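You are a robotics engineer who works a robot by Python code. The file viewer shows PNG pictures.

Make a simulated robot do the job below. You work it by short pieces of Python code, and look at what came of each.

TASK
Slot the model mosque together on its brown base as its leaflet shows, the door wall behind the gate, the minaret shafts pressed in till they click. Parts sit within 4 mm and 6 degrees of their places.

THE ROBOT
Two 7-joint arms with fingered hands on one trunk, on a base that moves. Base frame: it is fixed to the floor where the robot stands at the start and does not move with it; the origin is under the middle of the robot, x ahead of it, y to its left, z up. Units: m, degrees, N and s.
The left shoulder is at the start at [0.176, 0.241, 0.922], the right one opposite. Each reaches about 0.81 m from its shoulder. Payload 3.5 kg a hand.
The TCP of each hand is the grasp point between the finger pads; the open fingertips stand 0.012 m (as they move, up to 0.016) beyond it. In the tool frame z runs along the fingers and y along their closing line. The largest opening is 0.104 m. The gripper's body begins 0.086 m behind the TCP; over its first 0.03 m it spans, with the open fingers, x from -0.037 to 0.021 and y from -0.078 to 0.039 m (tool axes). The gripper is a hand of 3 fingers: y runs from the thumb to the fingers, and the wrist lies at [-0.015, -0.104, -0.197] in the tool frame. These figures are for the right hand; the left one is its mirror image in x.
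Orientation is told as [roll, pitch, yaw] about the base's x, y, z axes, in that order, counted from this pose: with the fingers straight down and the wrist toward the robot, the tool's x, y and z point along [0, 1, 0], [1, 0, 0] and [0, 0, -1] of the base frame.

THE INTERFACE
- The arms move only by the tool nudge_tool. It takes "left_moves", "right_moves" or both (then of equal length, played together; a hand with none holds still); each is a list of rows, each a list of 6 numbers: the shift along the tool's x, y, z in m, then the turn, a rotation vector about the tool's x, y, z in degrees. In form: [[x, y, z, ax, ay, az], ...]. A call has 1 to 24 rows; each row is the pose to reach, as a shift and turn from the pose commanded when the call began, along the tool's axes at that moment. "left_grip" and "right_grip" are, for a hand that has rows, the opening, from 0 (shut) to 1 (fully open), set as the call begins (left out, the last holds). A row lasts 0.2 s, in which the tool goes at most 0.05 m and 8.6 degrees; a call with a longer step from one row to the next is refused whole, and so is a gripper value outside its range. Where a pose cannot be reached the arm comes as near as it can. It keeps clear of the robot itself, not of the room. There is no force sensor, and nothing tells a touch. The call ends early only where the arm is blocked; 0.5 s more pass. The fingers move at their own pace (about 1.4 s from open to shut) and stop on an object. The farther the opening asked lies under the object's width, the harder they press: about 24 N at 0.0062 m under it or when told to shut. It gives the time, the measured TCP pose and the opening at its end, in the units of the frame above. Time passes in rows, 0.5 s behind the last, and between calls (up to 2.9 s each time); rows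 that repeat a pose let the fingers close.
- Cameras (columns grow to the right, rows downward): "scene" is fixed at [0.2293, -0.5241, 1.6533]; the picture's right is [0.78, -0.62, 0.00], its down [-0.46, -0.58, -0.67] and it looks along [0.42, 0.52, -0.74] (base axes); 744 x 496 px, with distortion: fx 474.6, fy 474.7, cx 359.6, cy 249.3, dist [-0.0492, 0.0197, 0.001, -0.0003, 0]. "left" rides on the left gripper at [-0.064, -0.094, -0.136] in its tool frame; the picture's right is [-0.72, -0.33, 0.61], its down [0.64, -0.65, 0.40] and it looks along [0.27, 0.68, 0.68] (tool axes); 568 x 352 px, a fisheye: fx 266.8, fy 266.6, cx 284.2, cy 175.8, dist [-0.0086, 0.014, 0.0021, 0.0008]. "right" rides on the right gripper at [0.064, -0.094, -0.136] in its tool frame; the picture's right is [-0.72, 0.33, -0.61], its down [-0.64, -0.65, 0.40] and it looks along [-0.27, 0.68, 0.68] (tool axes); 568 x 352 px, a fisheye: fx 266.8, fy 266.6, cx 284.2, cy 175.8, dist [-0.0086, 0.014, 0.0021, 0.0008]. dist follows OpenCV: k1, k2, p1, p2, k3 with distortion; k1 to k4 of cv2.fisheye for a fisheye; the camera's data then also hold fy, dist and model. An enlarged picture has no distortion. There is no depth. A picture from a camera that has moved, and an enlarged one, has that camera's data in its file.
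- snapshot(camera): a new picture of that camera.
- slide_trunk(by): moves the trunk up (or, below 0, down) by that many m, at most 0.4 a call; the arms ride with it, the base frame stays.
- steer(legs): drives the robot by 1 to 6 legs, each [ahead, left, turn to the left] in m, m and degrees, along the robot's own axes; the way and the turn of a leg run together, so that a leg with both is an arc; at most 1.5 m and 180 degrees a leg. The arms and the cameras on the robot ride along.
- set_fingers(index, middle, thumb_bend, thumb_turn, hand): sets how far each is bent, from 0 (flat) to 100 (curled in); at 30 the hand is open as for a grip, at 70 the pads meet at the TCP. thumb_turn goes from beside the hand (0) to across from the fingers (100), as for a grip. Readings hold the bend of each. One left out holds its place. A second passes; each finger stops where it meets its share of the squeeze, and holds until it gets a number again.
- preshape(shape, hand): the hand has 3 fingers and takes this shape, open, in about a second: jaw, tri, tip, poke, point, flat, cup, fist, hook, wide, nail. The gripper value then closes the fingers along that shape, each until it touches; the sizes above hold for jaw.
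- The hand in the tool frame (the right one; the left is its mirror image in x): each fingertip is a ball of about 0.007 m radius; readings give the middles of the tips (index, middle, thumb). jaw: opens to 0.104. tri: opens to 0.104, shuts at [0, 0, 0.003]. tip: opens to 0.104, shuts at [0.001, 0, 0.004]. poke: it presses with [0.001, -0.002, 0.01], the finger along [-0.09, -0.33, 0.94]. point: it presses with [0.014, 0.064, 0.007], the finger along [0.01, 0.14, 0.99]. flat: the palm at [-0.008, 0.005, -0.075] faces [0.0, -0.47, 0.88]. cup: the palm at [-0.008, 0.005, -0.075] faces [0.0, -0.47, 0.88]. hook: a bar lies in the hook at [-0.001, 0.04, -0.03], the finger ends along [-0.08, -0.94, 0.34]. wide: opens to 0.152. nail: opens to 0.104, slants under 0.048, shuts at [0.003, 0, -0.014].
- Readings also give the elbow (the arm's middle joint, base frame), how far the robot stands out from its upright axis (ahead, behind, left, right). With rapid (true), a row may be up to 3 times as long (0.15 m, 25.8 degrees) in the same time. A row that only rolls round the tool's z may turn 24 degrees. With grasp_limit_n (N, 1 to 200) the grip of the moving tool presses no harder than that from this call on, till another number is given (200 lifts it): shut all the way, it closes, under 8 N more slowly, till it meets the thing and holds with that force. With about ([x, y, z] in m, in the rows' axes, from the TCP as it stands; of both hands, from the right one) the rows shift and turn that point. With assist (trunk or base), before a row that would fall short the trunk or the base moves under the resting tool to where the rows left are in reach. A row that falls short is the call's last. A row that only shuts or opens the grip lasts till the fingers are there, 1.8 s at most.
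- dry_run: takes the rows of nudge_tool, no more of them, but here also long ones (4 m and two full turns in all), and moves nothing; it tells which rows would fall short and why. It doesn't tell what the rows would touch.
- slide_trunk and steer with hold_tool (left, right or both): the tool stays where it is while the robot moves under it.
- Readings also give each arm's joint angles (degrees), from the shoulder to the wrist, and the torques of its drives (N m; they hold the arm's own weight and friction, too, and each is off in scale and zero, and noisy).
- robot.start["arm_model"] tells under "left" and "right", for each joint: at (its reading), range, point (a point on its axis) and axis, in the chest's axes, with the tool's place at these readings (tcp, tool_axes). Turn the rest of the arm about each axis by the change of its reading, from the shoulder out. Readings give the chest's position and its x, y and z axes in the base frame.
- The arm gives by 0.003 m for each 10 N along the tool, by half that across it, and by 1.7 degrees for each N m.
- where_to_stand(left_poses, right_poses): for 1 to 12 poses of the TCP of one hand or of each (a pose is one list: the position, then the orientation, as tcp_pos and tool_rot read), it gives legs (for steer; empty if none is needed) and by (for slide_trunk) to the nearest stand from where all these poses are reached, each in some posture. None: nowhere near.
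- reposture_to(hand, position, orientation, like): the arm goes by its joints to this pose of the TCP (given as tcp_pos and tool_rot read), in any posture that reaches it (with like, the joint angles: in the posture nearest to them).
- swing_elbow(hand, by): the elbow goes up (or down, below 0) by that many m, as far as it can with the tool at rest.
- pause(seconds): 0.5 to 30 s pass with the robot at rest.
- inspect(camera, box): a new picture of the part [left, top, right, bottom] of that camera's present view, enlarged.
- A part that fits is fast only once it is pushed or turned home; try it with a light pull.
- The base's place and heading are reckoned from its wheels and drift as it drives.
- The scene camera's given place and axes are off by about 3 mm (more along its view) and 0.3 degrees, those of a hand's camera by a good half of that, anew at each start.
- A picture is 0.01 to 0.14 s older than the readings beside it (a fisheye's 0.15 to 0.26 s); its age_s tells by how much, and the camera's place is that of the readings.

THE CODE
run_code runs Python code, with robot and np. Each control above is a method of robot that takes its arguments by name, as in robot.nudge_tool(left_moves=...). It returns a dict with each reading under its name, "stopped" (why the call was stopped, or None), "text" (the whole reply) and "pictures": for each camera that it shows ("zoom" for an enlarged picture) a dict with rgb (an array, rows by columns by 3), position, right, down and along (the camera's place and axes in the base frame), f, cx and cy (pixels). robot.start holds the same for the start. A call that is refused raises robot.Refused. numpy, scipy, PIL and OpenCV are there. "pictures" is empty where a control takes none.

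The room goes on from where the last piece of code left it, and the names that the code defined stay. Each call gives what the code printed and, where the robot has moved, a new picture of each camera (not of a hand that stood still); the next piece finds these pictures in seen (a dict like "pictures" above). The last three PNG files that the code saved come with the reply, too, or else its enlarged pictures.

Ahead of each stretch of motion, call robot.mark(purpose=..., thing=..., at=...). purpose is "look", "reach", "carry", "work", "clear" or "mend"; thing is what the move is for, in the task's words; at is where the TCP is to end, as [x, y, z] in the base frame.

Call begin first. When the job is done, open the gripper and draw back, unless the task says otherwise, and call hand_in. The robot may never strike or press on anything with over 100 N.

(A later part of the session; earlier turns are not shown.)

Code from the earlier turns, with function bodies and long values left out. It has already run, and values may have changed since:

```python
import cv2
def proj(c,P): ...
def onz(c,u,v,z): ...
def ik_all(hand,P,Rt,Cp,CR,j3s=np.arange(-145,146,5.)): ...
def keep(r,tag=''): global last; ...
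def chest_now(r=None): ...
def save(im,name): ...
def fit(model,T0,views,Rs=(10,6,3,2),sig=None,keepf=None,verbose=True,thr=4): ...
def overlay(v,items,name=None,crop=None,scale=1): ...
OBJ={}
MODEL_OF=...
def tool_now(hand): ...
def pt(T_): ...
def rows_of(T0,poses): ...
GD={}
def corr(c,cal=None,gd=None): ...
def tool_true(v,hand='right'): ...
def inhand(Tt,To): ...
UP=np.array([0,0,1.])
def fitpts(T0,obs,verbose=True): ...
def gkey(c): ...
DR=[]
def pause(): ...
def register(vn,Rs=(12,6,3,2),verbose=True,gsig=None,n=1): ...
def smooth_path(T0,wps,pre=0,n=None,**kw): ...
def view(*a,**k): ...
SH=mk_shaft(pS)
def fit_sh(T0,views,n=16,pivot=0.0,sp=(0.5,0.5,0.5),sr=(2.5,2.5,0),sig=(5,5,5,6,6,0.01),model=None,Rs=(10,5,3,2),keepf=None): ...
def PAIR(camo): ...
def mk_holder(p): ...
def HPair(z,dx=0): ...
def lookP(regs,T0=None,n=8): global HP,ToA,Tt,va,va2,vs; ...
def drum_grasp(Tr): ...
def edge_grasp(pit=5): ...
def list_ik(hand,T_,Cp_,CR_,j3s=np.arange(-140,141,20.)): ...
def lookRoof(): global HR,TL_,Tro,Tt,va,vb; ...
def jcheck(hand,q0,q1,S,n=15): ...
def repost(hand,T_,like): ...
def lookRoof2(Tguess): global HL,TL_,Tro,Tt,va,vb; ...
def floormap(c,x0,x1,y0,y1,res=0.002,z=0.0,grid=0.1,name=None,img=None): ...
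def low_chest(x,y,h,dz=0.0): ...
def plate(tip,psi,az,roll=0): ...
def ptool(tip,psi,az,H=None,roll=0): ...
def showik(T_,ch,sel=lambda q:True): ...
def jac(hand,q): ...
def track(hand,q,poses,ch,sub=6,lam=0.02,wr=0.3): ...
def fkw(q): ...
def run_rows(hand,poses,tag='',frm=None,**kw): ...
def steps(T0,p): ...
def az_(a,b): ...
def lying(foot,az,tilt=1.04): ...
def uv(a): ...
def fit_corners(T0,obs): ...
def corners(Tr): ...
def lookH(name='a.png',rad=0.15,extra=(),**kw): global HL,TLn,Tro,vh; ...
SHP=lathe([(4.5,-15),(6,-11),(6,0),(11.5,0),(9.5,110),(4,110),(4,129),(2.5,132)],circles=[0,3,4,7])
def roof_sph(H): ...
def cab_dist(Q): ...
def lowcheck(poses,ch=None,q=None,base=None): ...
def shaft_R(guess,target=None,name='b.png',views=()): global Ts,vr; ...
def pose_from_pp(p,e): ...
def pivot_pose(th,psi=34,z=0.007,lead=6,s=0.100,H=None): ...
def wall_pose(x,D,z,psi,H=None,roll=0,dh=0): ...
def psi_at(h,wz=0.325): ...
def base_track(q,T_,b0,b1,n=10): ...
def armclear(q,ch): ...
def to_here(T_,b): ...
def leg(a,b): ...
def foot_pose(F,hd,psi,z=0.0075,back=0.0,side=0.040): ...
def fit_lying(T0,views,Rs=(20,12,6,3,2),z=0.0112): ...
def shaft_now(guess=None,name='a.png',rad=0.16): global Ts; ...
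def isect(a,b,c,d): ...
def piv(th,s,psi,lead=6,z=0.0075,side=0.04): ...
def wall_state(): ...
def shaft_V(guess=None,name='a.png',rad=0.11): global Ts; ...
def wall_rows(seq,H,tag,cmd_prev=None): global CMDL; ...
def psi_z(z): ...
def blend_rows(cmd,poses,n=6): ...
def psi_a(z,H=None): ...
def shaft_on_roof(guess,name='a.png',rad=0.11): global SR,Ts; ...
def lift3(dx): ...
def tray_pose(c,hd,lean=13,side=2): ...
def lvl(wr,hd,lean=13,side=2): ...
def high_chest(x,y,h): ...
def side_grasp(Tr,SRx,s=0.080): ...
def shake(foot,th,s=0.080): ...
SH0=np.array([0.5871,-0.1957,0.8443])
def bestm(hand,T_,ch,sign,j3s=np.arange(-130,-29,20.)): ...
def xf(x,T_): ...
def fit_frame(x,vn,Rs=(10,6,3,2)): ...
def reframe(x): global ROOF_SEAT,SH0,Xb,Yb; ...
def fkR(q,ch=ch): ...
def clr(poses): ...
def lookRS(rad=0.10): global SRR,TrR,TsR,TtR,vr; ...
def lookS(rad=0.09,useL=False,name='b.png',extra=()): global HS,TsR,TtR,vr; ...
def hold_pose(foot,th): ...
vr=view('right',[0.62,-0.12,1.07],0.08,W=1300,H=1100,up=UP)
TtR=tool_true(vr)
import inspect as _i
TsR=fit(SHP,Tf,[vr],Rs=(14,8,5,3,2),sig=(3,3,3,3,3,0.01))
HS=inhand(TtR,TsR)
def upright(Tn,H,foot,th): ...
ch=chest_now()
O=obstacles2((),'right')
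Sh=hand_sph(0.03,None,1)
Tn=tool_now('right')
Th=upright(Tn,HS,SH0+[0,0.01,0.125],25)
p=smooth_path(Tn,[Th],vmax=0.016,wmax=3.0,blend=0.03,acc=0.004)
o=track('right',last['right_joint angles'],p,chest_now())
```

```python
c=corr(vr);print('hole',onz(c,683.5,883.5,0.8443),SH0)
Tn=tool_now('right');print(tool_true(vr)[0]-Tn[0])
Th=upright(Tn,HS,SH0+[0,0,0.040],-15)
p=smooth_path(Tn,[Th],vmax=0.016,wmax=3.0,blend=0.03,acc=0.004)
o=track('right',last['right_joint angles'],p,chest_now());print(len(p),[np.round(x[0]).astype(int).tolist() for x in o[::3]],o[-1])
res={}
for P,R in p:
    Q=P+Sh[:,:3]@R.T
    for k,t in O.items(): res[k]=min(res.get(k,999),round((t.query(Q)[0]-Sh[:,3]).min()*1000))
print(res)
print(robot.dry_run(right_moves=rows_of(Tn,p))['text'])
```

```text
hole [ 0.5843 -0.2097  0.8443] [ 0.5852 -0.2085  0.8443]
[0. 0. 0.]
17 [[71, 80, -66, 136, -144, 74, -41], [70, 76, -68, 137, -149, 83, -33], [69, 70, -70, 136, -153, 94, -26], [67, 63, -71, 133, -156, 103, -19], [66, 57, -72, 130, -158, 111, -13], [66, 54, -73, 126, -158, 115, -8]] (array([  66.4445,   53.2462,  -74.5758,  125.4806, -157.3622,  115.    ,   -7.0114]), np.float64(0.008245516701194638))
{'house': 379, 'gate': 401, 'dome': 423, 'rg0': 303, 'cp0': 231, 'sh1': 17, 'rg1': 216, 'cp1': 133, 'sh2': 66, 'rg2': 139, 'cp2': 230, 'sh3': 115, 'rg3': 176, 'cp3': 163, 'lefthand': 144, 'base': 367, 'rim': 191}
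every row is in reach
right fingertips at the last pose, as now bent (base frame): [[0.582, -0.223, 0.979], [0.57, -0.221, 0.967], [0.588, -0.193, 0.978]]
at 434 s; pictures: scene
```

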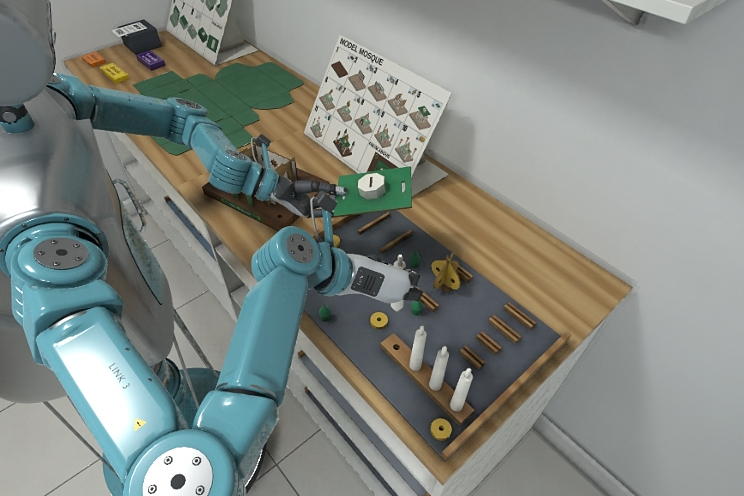

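```python
ch=chest_now()
s=[x for x in ik_all('right',Tn[0],Tn[1],ch[0],ch[1],j3s=np.array([-140.,-130.,-120,-110,-100,-90,-80,-66])) if x[0][5]>0]
for x in s:
    o=track('right',x[0],p+[upright(Tn,HS,SH0,-15)],ch)
    print(np.round(x[0]),np.round(x[2],4),'->',np.round(o[-2][0]),np.round(o[-1][0]),round(max(y[1] for y in o)*1000,1))
print(last['right_elbow'])
```

```text
[ 140.   77. -140.  136. -144.   64.  -30.] [ 0.1867 -0.3343  1.254 ] -> [ 114.   46. -131.  125. -134.   97.   22.] [ 109.   43. -133.  122. -138.   95.   26.] 0.1
[ 131.   79. -130.  136. -143.   66.  -33.] [ 0.185  -0.3359  1.2412] -> [ 110.   48. -125.  125. -136.  100.   19.] [ 104.   46. -128.  122. -140.   98.   22.] 0.1
[ 122.   80. -120.  136. -143.   67.  -34.] [ 0.184  -0.3367  1.2312] -> [ 104.   51. -118.  125. -139.  103.   15.] [  99.   48. -121.  122. -143.  101.   18.] 0.1
[ 113.   81. -110.  136. -143.   68.  -36.] [ 0.1832 -0.3371  1.2228] -> [  97.   52. -111.  125. -142.  106.   11.] [  93.   51. -113.  122. -146.  103.   14.] 0.1
[ 103.   81. -100.  136. -143.   69.  -37.] [ 0.1826 -0.3373  1.2153] -> [  90.   54. -102.  125. -145.  109.    7.] [  86.   52. -105.  122. -150.  106.   10.] 0.1
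[  94.   81.  -90.  136. -143.   70.  -39.] [ 0.1822 -0.3373  1.2082] -> [  83.   54.  -94.  125. -149.  112.    3.] [  79.   53.  -97.  122. -153.  108.    6.] 0.1
[  84.   81.  -80.  136. -143.   71.  -40.] [ 0.1819 -0.3372  1.2011] -> [  75.   54.  -85.  125. -153.  114.   -1.] [  71.   53.  -88.  122. -157.  110.    1.] 0.1
[  71.   81.  -66.  136. -144.   72.  -42.] [ 0.1816 -0.3366  1.1904] -> [  66.   53.  -74.  125. -157.  115.   -7.] [  63.   52.  -78.  122. -162.  112.   -4.] 8.4
[0.1829, -0.3334, 1.1929]
at 434 s; pictures: none, as the robot has not moved
```

```python
r=keep(robot.swing_elbow(hand='right',by=0.025),'elbow');print(r['right_joint angles'],r['right_elbow'],r['right_fingertips'],r['stopped'])
Tn=tool_now('right');print(*pt(Tn))
if abs(r['right_fingertips'][0][1]-0.0129)<0.001:
    Th=upright(Tn,HS,SH0+[-0.0005,-0.0006,0.036],-15)
    p=smooth_path(Tn,[Th],vmax=0.016,wmax=3.0,blend=0.03,acc=0.004)
    DR.clear();r=run_rows('right',p,'shaft hover');print(last['right_fingertips'])
    pause()
    lookS()
```

```text
[98.7, 81.1, -96.6, 136.1, -144.4, 69.3, -37.2] [0.1853, -0.337, 1.2145] [[0.0062, 0.0129, 0.0041], [-0.0113, 0.0166, 0.0041], [-0.0003, -0.0169, 0.0027]] None
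[ 581.2 -203.4 1063.7] [ 46.38   5.28 -69.84]
right t 439.2 stopped None at [ 578.3 -211.7  974. ] [  44.73    5.65 -110.67] err [-0.9 -1.3 -0.5] q [92.6, 53.1, -106.3, 125.2, -144.6, 107.4, 9.4] elbow [0.3224, -0.2935, 1.1908]
[[0.0062, 0.0129, 0.0041], [-0.0113, 0.0166, 0.0041], [-0.0003, -0.0169, 0.0027]]
scores [142, 142, 142, 142, 142, 142] [ 586.05 -211.07  879.47] [  1.14  -0.46 -84.96]
in hand: foot [-61.4   6.   71.7] at grip [-3.2 -2.2 10.3] axis [ 0.685 -0.097 -0.722] tips [[0.0062, 0.0129, 0.0041], [-0.0113, 0.0166, 0.0041], [-0.0003, -0.0169, 0.0027]]
at 440 s; pictures: scene, right, b.png
```

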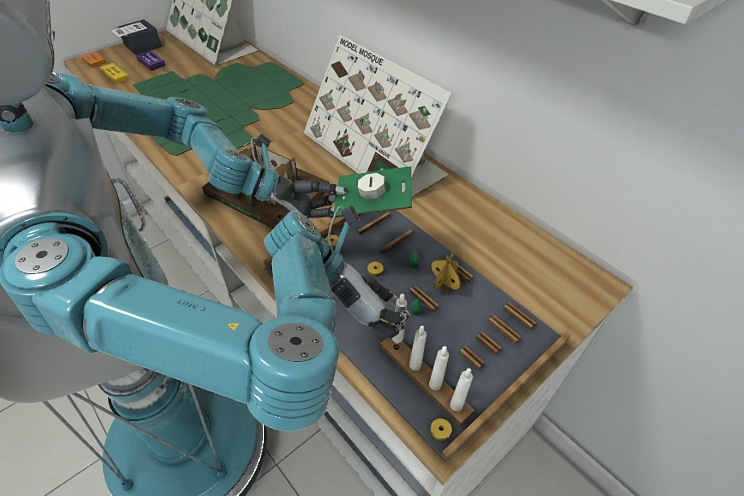

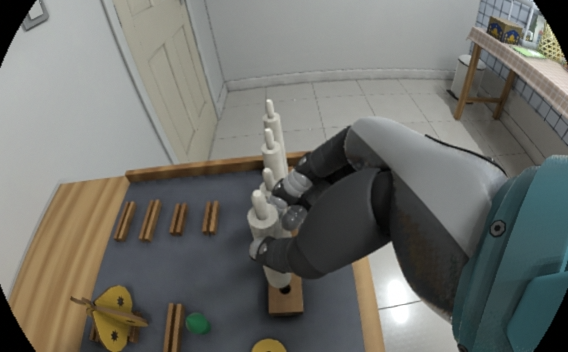

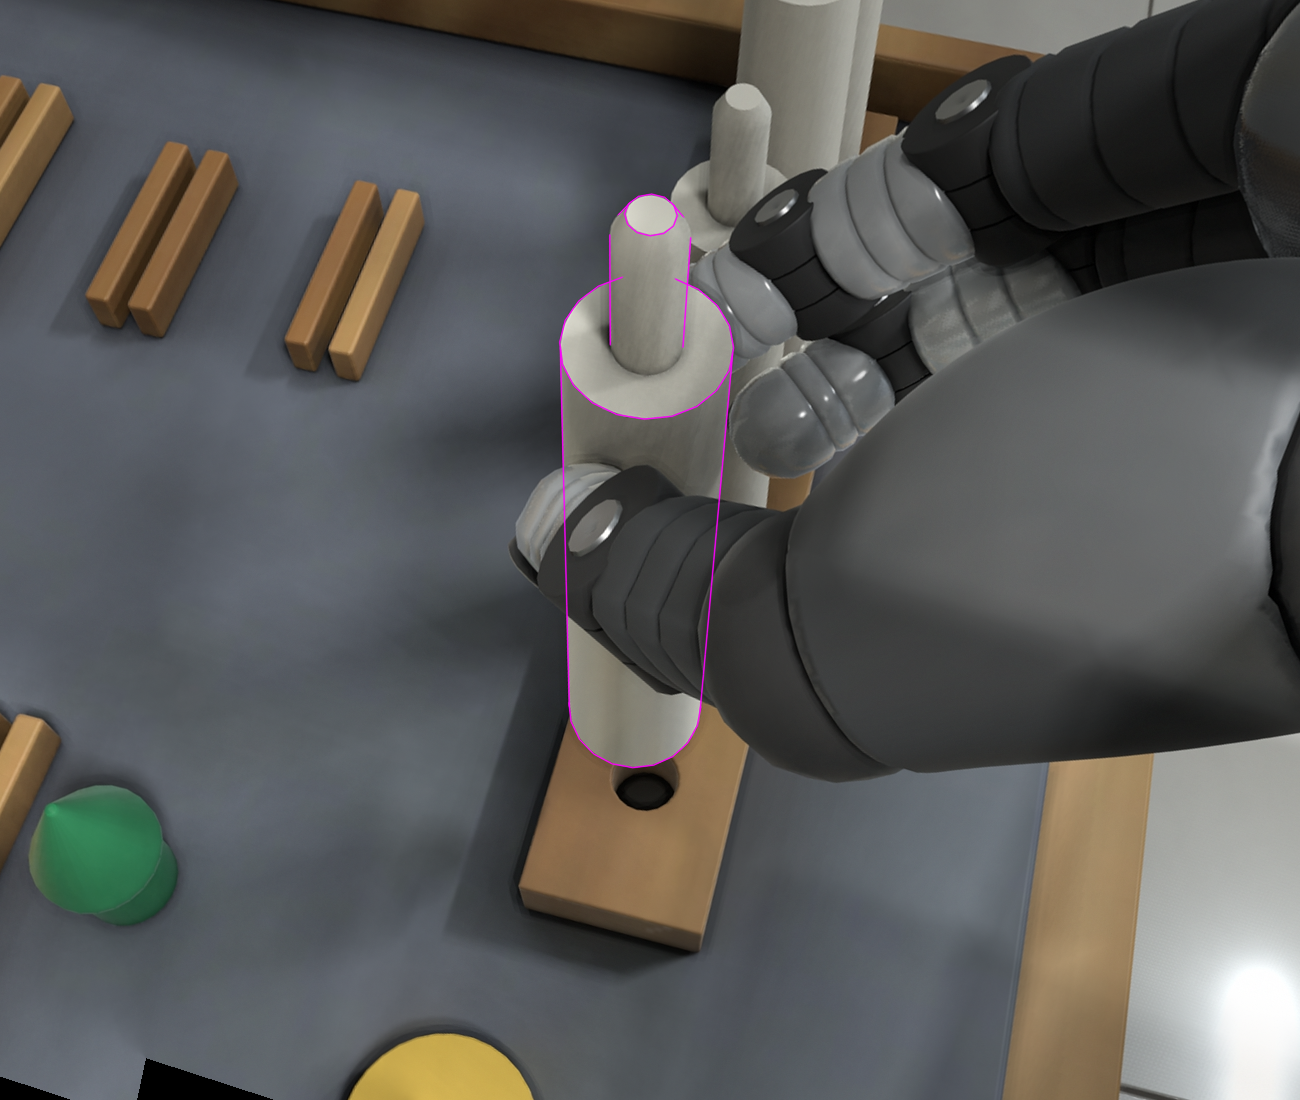

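```python
def circ(r,z=0,n=24): 
    a=np.arange(n+1)*2*np.pi/n;P=np.c_[r*np.cos(a),r*np.sin(a),np.full(n+1,z)];return [(P[i],P[i+1]) for i in range(n)]
v2=view('right',SH0+[0,0,0.01],0.035,W=900,H=900,up=UP)
vs_=view('scene',SH0+[0,0,0.03],0.06,W=900,H=900,up=UP)
def draw_circ(im,v,p,r,col=(0,255,255)):
    c=corr(v);q=proj(c,np.array([p+a for a,b in circ(r)]));cv2.polylines(im,[np.round(q*16).astype(np.int32)],True,col,1,cv2.LINE_AA,4);return im
a=draw_circ(overlay(v2,[(SHP,TsR,(255,0,255)),(SH,OBJ['sh1'],(0,255,0))]),v2,SH0,0.0065)
b=draw_circ(overlay(vs_,[(SHP,TsR,(255,0,255)),(SH,OBJ['sh1'],(0,255,0))]),vs_,SH0,0.0065)
save(np.hstack([a,b]),'a.png')
print('peg tip',TsR[0]-TsR[1][:,2]*0.015, onz(corr(vr),644.5,779,0.8443))
```

```text
peg tip [ 0.5864 -0.2112  0.8645] [ 0.5839 -0.2097  0.8443]
at 440 s; pictures: a.png
```

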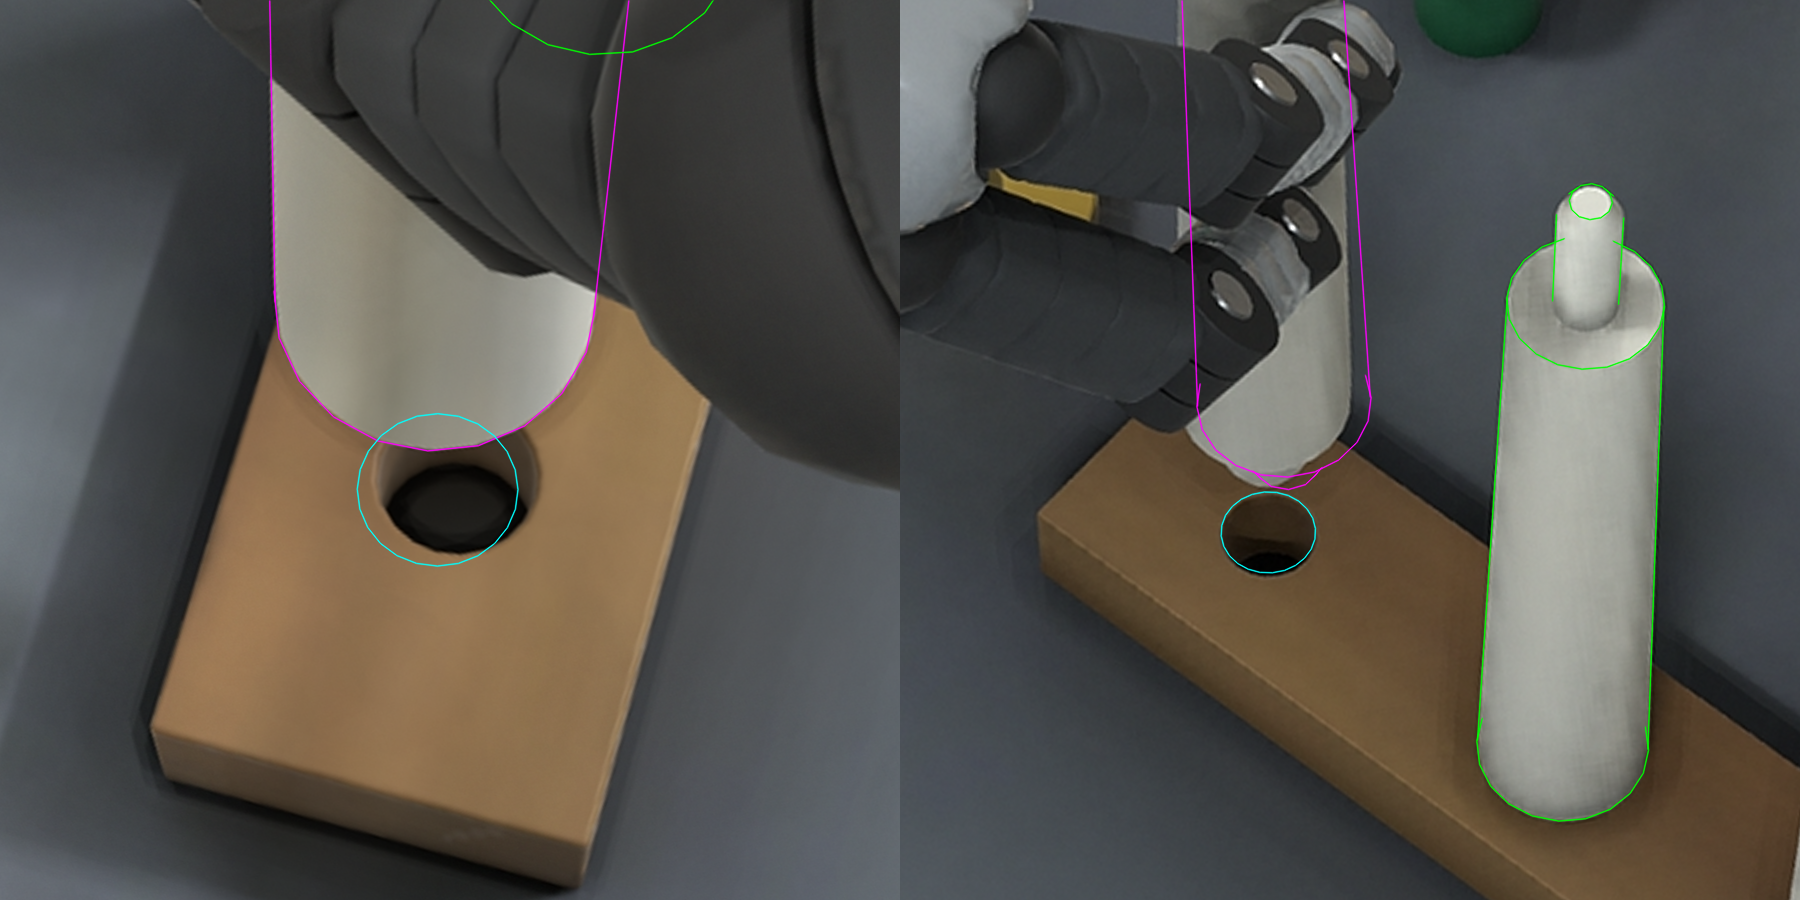

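```python
print(MODEL_OF.keys())
vs2=view('scene',TsR[0]+[0,0,0.06],0.09,W=1000,H=1100,up=UP);vs2['occ']=False
save(overlay(vs2,[(SHP,TsR,(255,0,255)),(SH,OBJ['sh1'],(0,255,0))]),'a.png')
try:
    vl_=view('left',TsR[0]+[0,0,0.04],0.12,W=1000,H=1000,up=UP);vl_['occ']=False
    save(overlay(vl_,[(SHP,TsR,(255,0,255)),(SH,OBJ['sh1'],(0,255,0))]),'b.png')
except Exception as e: print(e)
```

```text
dict_keys(['door', 'back', 's1', 's2', 'domeA', 'domeB', 'gate', 'roof', 'base', 'backP', 'doorP', 's1P', 's2P', 'roofP', 'domeAP', 'domeBP', 'gateP', 'sh0', 'rg0', 'cp0', 'sh1', 'rg1', 'cp1', 'sh2', 'rg2', 'cp2', 'sh3', 'rg3', 'cp3', 'gateF', 'holdhA', 'holdhB', 'holdhG', 'pairT', 'roofH'])
at 440 s; pictures: a.png, b.png
```

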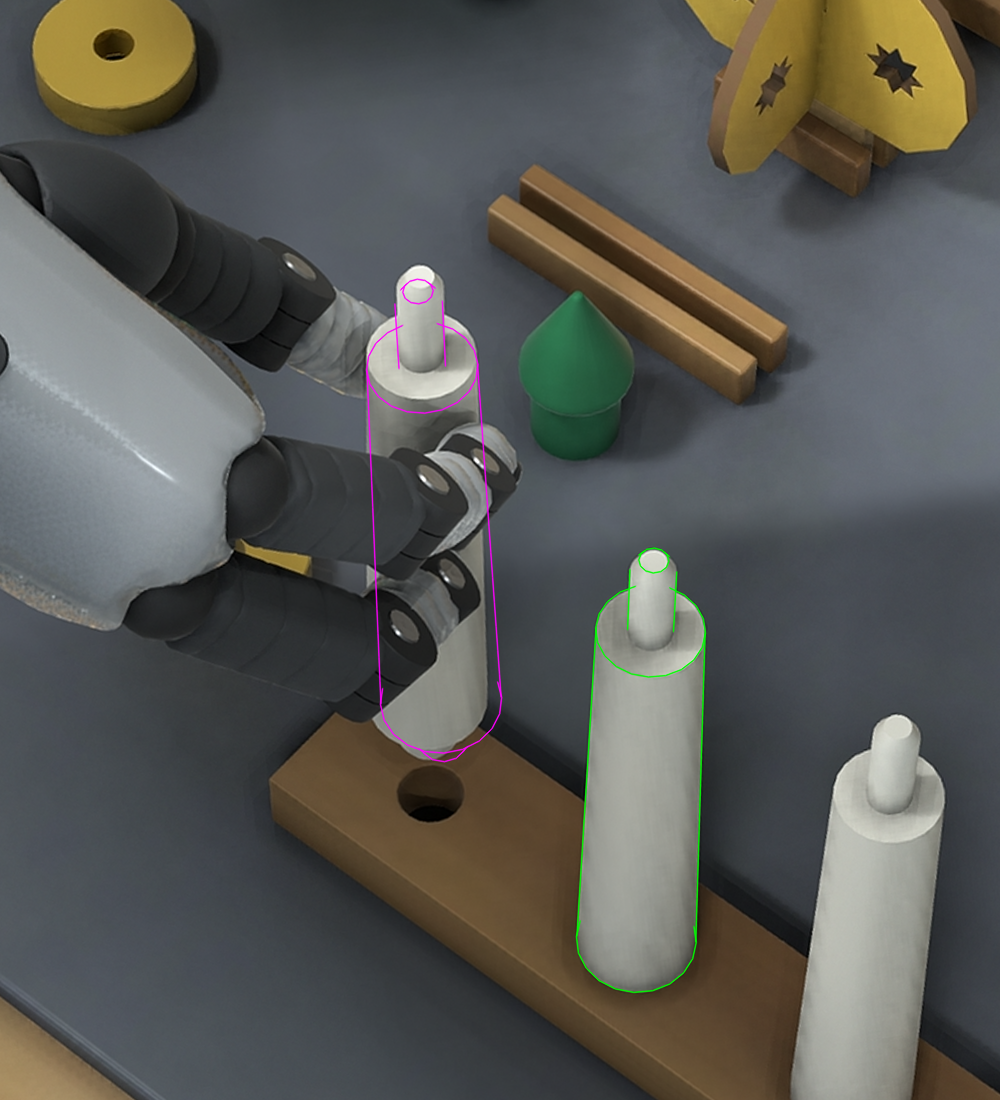

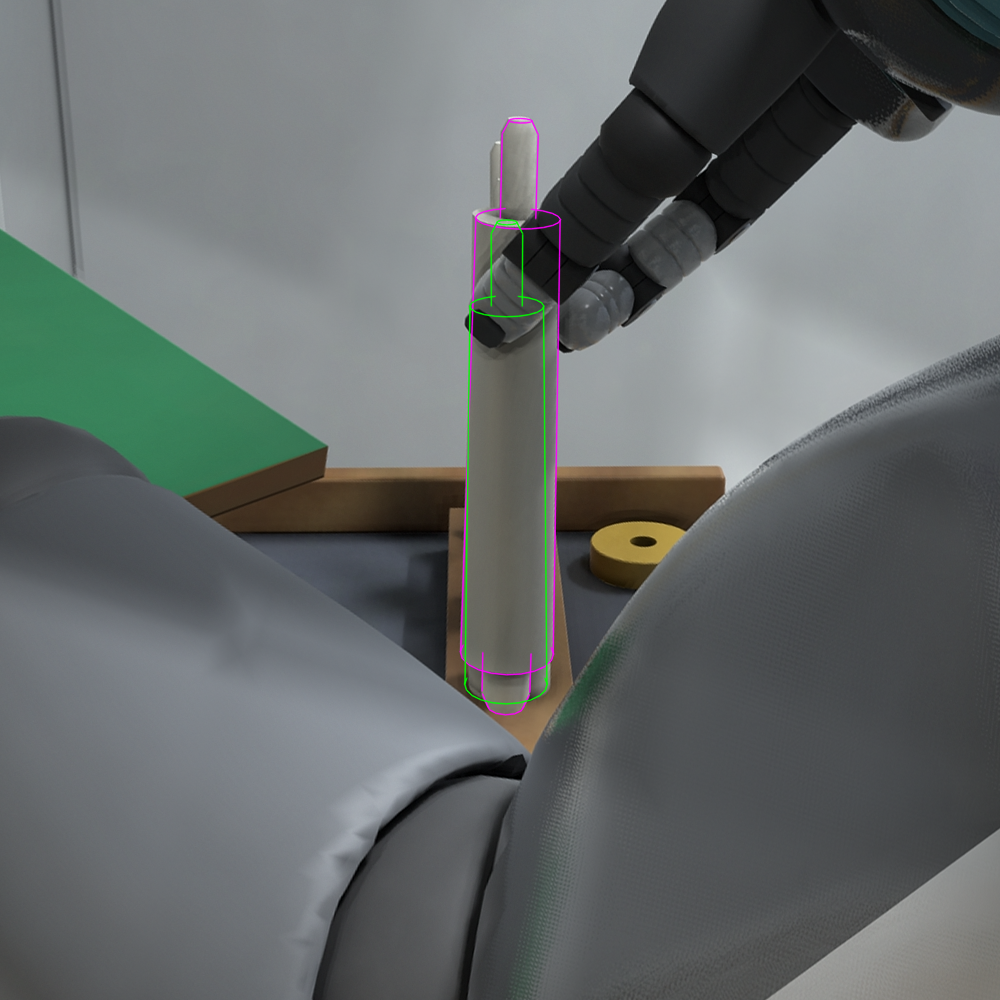

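```python
vw=view('right',SH0+[0.03,0.0,0.02],0.16,W=1400,H=1400,up=UP);vw['occ']=False
register([(vw,['rg2','cp1','sh2','sh3','pairT','holdhG'])],gsig=None)
save(overlay(vw,[(MODEL_OF[n],OBJ[n],(0,255,0)) for n in ['rg2','cp1','sh1','sh2','sh3','pairT','holdhG']]),'a.png')
print('hole by right',onz(corr(v2),457,477,0.8443),SH0)
T3=fit_sh(TsR,[vr,vs2,vl_],model=SHP,Rs=(16,10,5,3,2),n=8,pivot=0.084)
print('peg',T3[0]-T3[1][:,2]*0.015,'axis',T3[1][:,2])
T2=fit_sh(TsR,[vs2,vl_],model=SHP,Rs=(16,10,5,3,2),n=8,pivot=0.084)
print('peg',T2[0]-T2[1][:,2]*0.015,'axis',T2[1][:,2])
save(np.hstack([overlay(vs2,[(SHP,T3,(255,0,255))])[100:1100,200:700],overlay(vl_,[(SHP,T3,(255,0,255))])[:,250:750],overlay(vr,[(SHP,T3,(255,0,255))])[:1000,400:900]]),'b.png')
```

```text
reg ('right', 439.7) [1.24 1.55 0.64] [-0.008  0.075  0.106] 411
hole by right [ 0.585  -0.2086  0.8443] [ 0.5852 -0.2085  0.8443]
scores [238, 237, 236, 235, 233, 233] [ 586.3  -207.48  880.02] [  1.22   1.17 -84.93]
peg [ 0.5866 -0.2071  0.865 ] axis [-0.0194 -0.0222  0.9996]
scores [196, 196, 195, 194, 194, 194] [ 586.26 -207.47  881.82] [  1.23   1.2  -84.93]
peg [ 0.5865 -0.2071  0.8668] axis [-0.0195 -0.0227  0.9996]
at 440 s; pictures: a.png, b.png
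```

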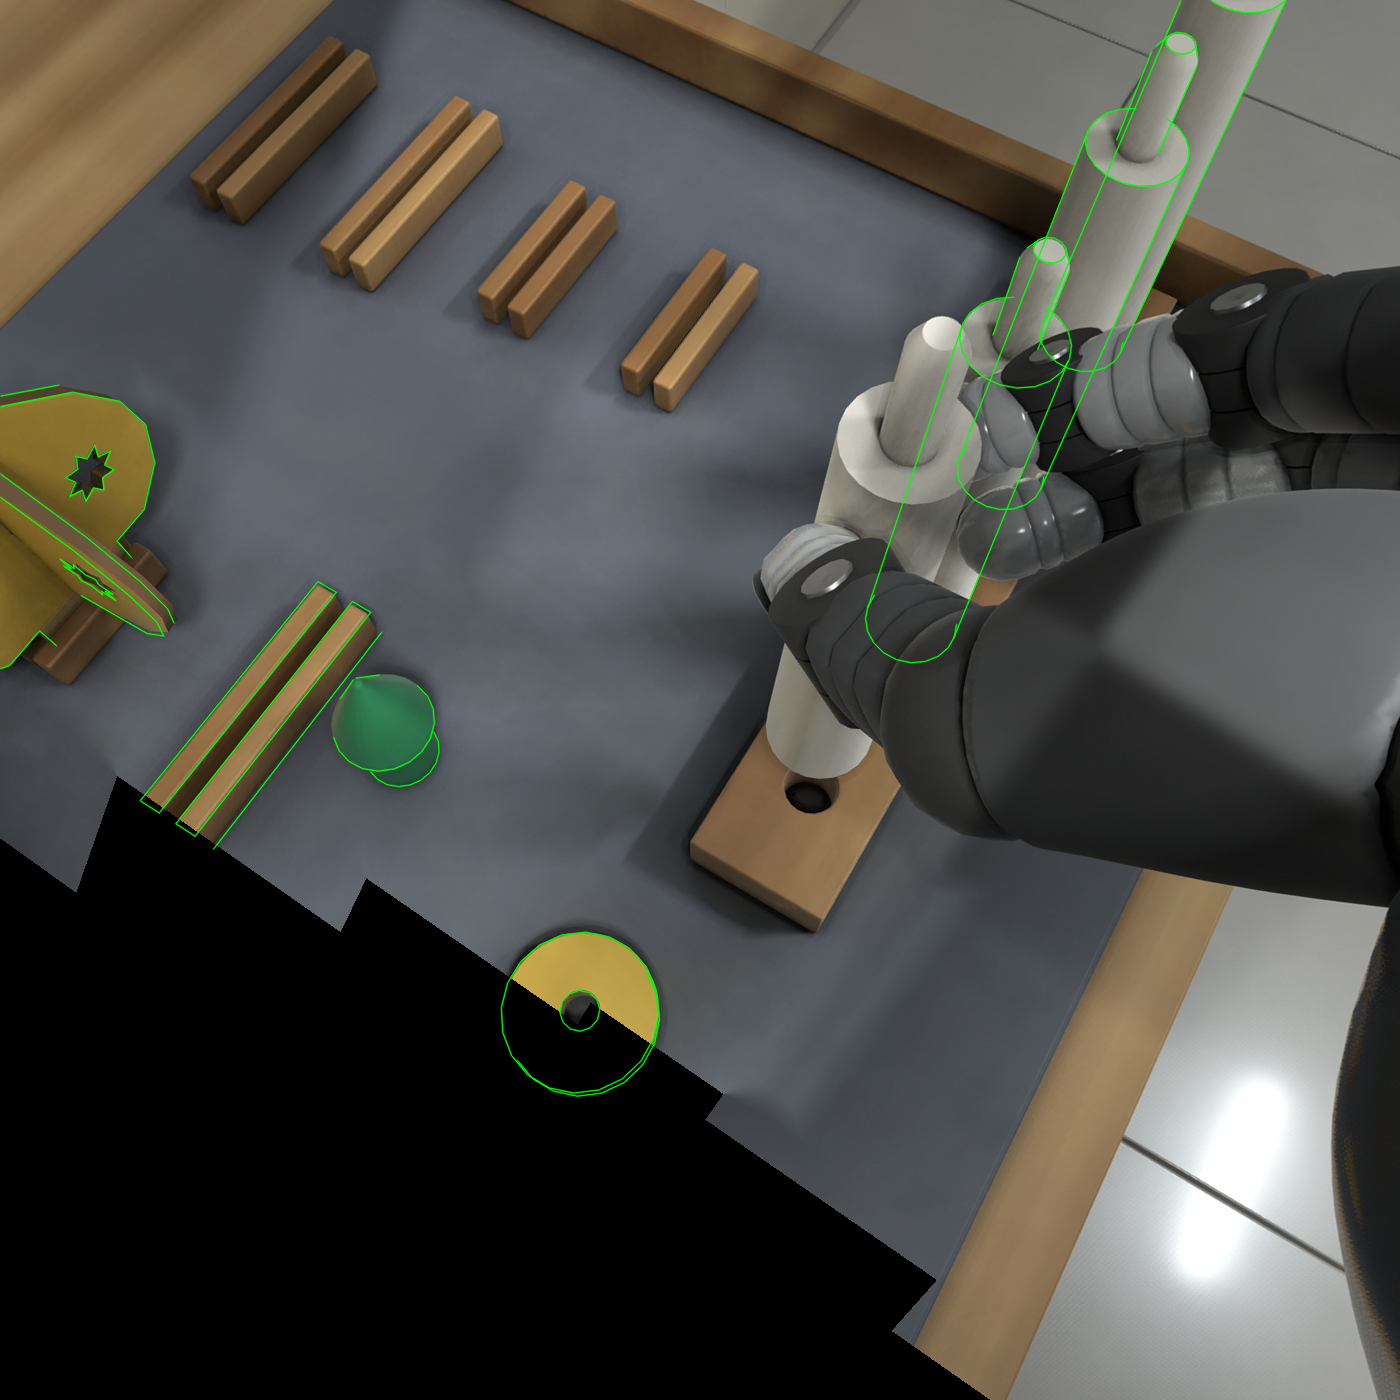

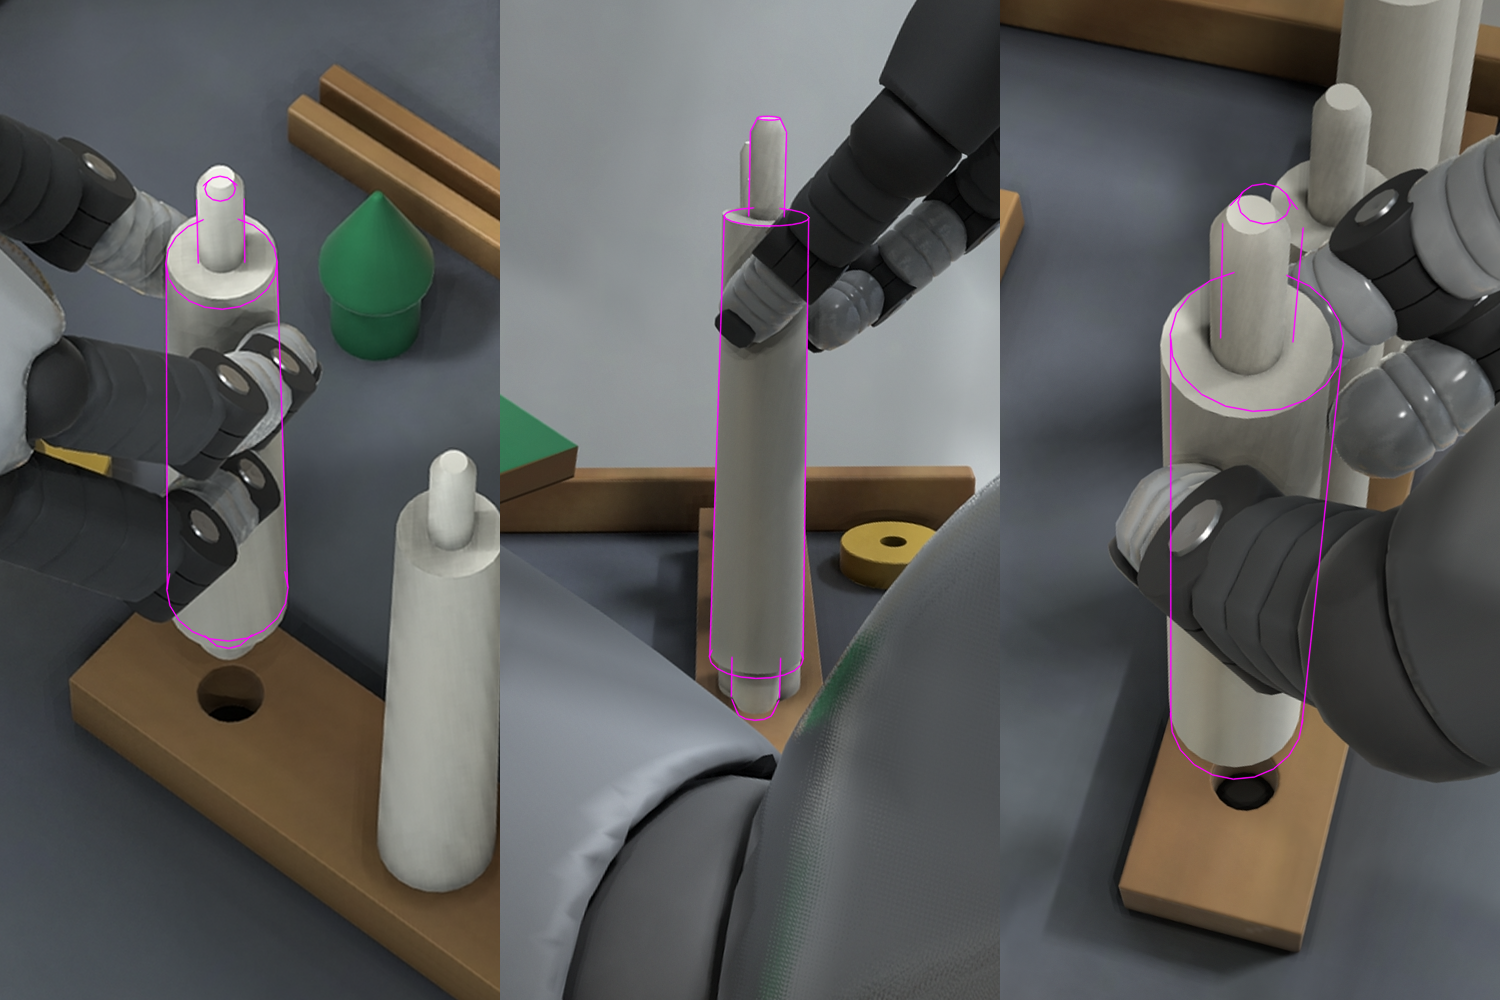

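```python
g=GD[gkey(vr)];T0=(TsR[0]+g[:3],TsR[1])
T1=fit(SHP,T0,[vr],Rs=(10,5,3,2),sig=(3,3,3,3,3,0.01));print('peg',T1[0]-T1[1][:,2]*0.015,'axis',T1[1][:,2])
T3=fitpts(T1,[(vr,(0,0,132),651,215),(vr,(0,0,110),647,349),(vs2,(0,0,132),420,277),(vs2,(0,0,110),422,357),(vs2,(0,0,-15),428,742)])
T3=fit(SHP,T3,[vr,vs2],Rs=(8,5,3,2),sig=(3,3,3,3,3,0.01));print('peg',T3[0]-T3[1][:,2]*0.015,'axis',T3[1][:,2])
save(np.hstack([overlay(vs2,[(SHP,T3,(255,0,255))])[100:1100,200:700],overlay(vl_,[(SHP,T3,(255,0,255))])[:,250:750],overlay(vr,[(SHP,T3,(255,0,255))])[:1000,400:900]]),'b.png')
```

```text
fit [ 587.14 -209.5   880.09] [  1.06  -0.46 -84.96] [(154, 148, 0.16)]
peg [ 0.5874 -0.2096  0.8651] axis [-0.0191  0.0063  0.9998]
pts [ 584.44 -209.06  879.59] [ -0.23  -0.05 -84.96] [-3.6 -0.   0.8 -2.6 -2.5  3.4 -2.7  1.1  0.  -0.7]
fit [ 584.58 -208.99  879.93] [ -0.31   0.02 -84.96] [(92, 61, 0.71), (113, 84, 0.42)]
peg [ 0.5845 -0.209   0.8649] axis [0.0054 0.0001 1.    ]
at 440 s; pictures: b.png
```

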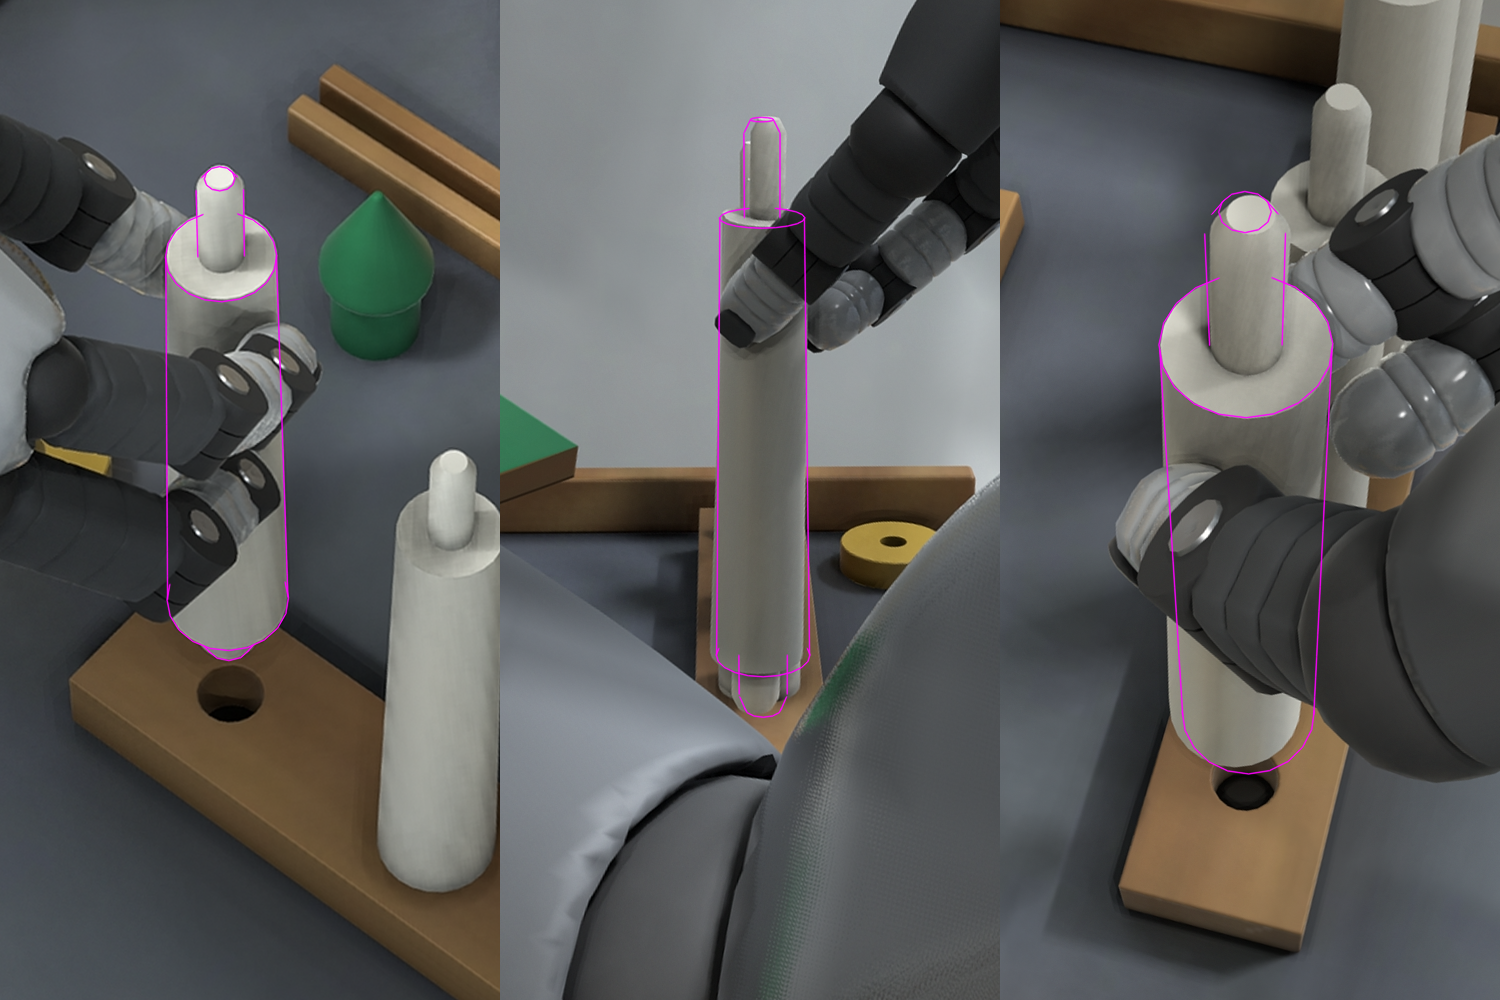

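```python
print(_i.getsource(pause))
g0=GD[gkey(vr)].copy()
pause(2.0)
def lookS2(T0,reg=None):
    global vr,vs2,TsR,TtR,HS
    vr=view('right',T0[0]+T0[1][:,2]*0.06,0.09,W=1300,H=1100,up=UP);vr['occ']=False
    if reg is not None: GD[gkey(vr)]=reg.copy()
    vs2=view('scene',T0[0]+[0,0,0.06],0.09,W=1000,H=1100,up=UP);vs2['occ']=False
    T1=fit_sh(T0,[vr],n=10,pivot=0.094,sp=(0.5,0.5,0.7),sr=(2,2,0),model=SHP,Rs=(16,10,5,3,2));TtR=tool_true(vr);TsR=T1;HS=inhand(TtR,T1)
    print('right only: peg',T1[0]-T1[1][:,2]*0.015,'axis',T1[1][:,2])
    save(np.hstack([draw_circ(overlay(vs2,[(SHP,T1,(255,0,255))]),vs2,SH0,0.0065)[100:1100,200:700],draw_circ(overlay(vr,[(SHP,T1,(255,0,255))]),vr,SH0,0.0065)[:1000,400:900]]),'b.png')
lookS2(T3,g0)
```

```text
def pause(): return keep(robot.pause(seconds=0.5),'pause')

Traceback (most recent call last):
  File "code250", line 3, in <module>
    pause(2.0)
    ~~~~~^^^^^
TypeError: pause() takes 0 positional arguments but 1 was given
at 440 s; pictures: none, as the robot has not moved
```

```python
def pause(s=0.5): return keep(robot.pause(seconds=s),'pause')
pause(2.0)
def lookS2(T0,reg=None):
    global vr,vs2,TsR,TtR,HS
    vr=view('right',T0[0]+T0[1][:,2]*0.06,0.09,W=1300,H=1100,up=UP);vr['occ']=False
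    if reg is not None: GD[gkey(vr)]=reg.copy()
    vs2=view('scene',T0[0]+[0,0,0.06],0.09,W=1000,H=1100,up=UP);vs2['occ']=False
    T1=fit_sh(T0,[vr],n=10,pivot=0.094,sp=(0.5,0.5,0.7),sr=(2,2,0),model=SHP,Rs=(16,10,5,3,2));TtR=tool_true(vr);TsR=T1;HS=inhand(TtR,T1)
    print('right only: peg',T1[0]-T1[1][:,2]*0.015,'axis',T1[1][:,2])
    save(np.hstack([draw_circ(overlay(vs2,[(SHP,T1,(255,0,255))]),vs2,SH0,0.0065)[100:1100,200:700],draw_circ(overlay(vr,[(SHP,T1,(255,0,255))]),vr,SH0,0.0065)[:1000,400:900]]),'b.png')
lookS2(T3,g0);print(last['right_fingertips'])
```

```text
scores [142, 142, 142, 142, 142, 142] [ 585.54 -209.1   880.1 ] [  0.06  -0.2  -84.96]
right only: peg [ 0.5856 -0.2091  0.8651] axis [-0.0013  0.0034  1.    ]
[[0.0062, 0.0129, 0.0041], [-0.0113, 0.0166, 0.0041], [-0.0003, -0.0169, 0.0027]]
at 442 s; pictures: scene, b.png
```

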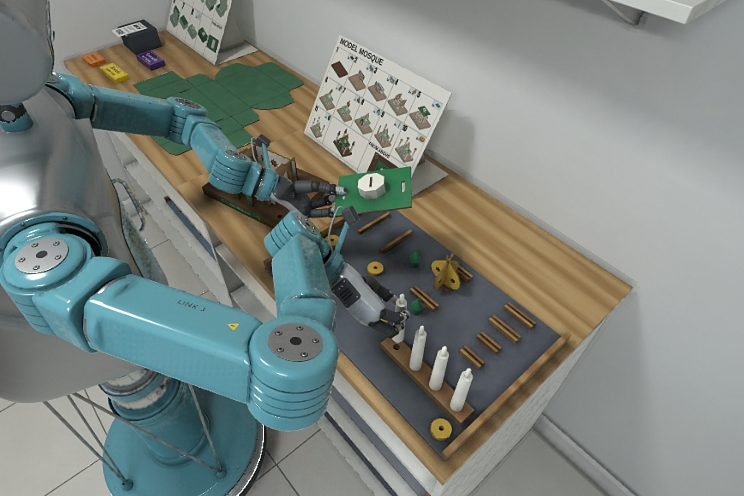

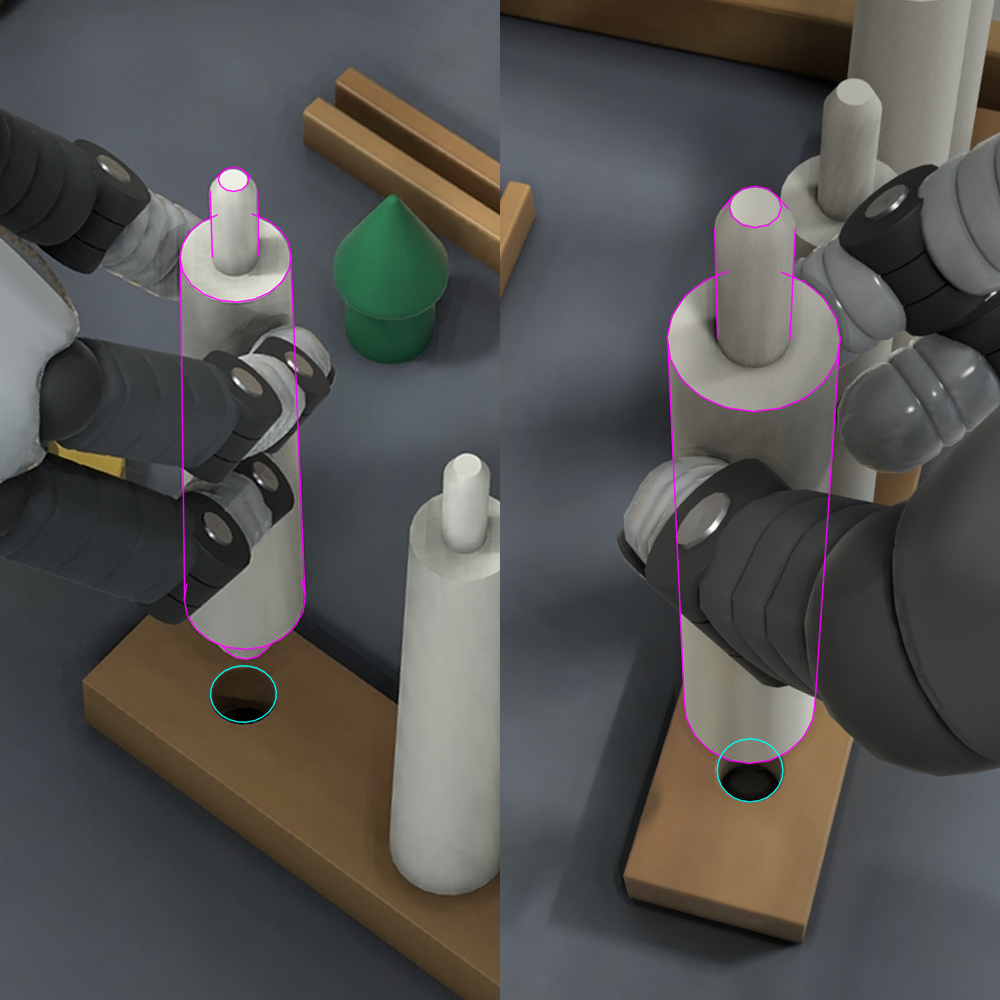

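```python
Tn=tool_now('right')
d=np.array([-0.0004,0.0006,-0.028])
fr=[0.06,0.18,0.34,0.5,0.62,0.72,0.81,0.89,0.96,1.0]
p=[(Tn[0]+np.r_[d[:2]*min(1,f*2),d[2]*f],Tn[1]) for f in fr]
r=run_rows('right',p,'shaft enter');print(last['right_fingertips'],last['right_joint torques'])
pause()
lookS2((TsR[0]+d,TsR[1]),g0)
```

```text
right t 444.0 stopped None at [ 577.4 -210.6  947.8] [  44.62    5.6  -110.55] err [-0.9  0.5  2.1] q [95.4, 50.1, -115.7, 122.9, -144.7, 102.9, 15.5] elbow [0.3358, -0.2894, 1.1971]
[[0.0062, 0.0129, 0.0041], [-0.0113, 0.0166, 0.0041], [-0.0003, -0.0169, 0.0027]] [10.99, 0.08, 4.5, 0.97, -0.68, 0.46, 0.15]
scores [148, 148, 148, 148, 148, 148] [ 584.33 -207.96  854.25] [  0.1   -0.24 -84.97]
right only: peg [ 0.5844 -0.208   0.8392] axis [-0.0021  0.0039  1.    ]
at 445 s; pictures: scene, right, b.png
```

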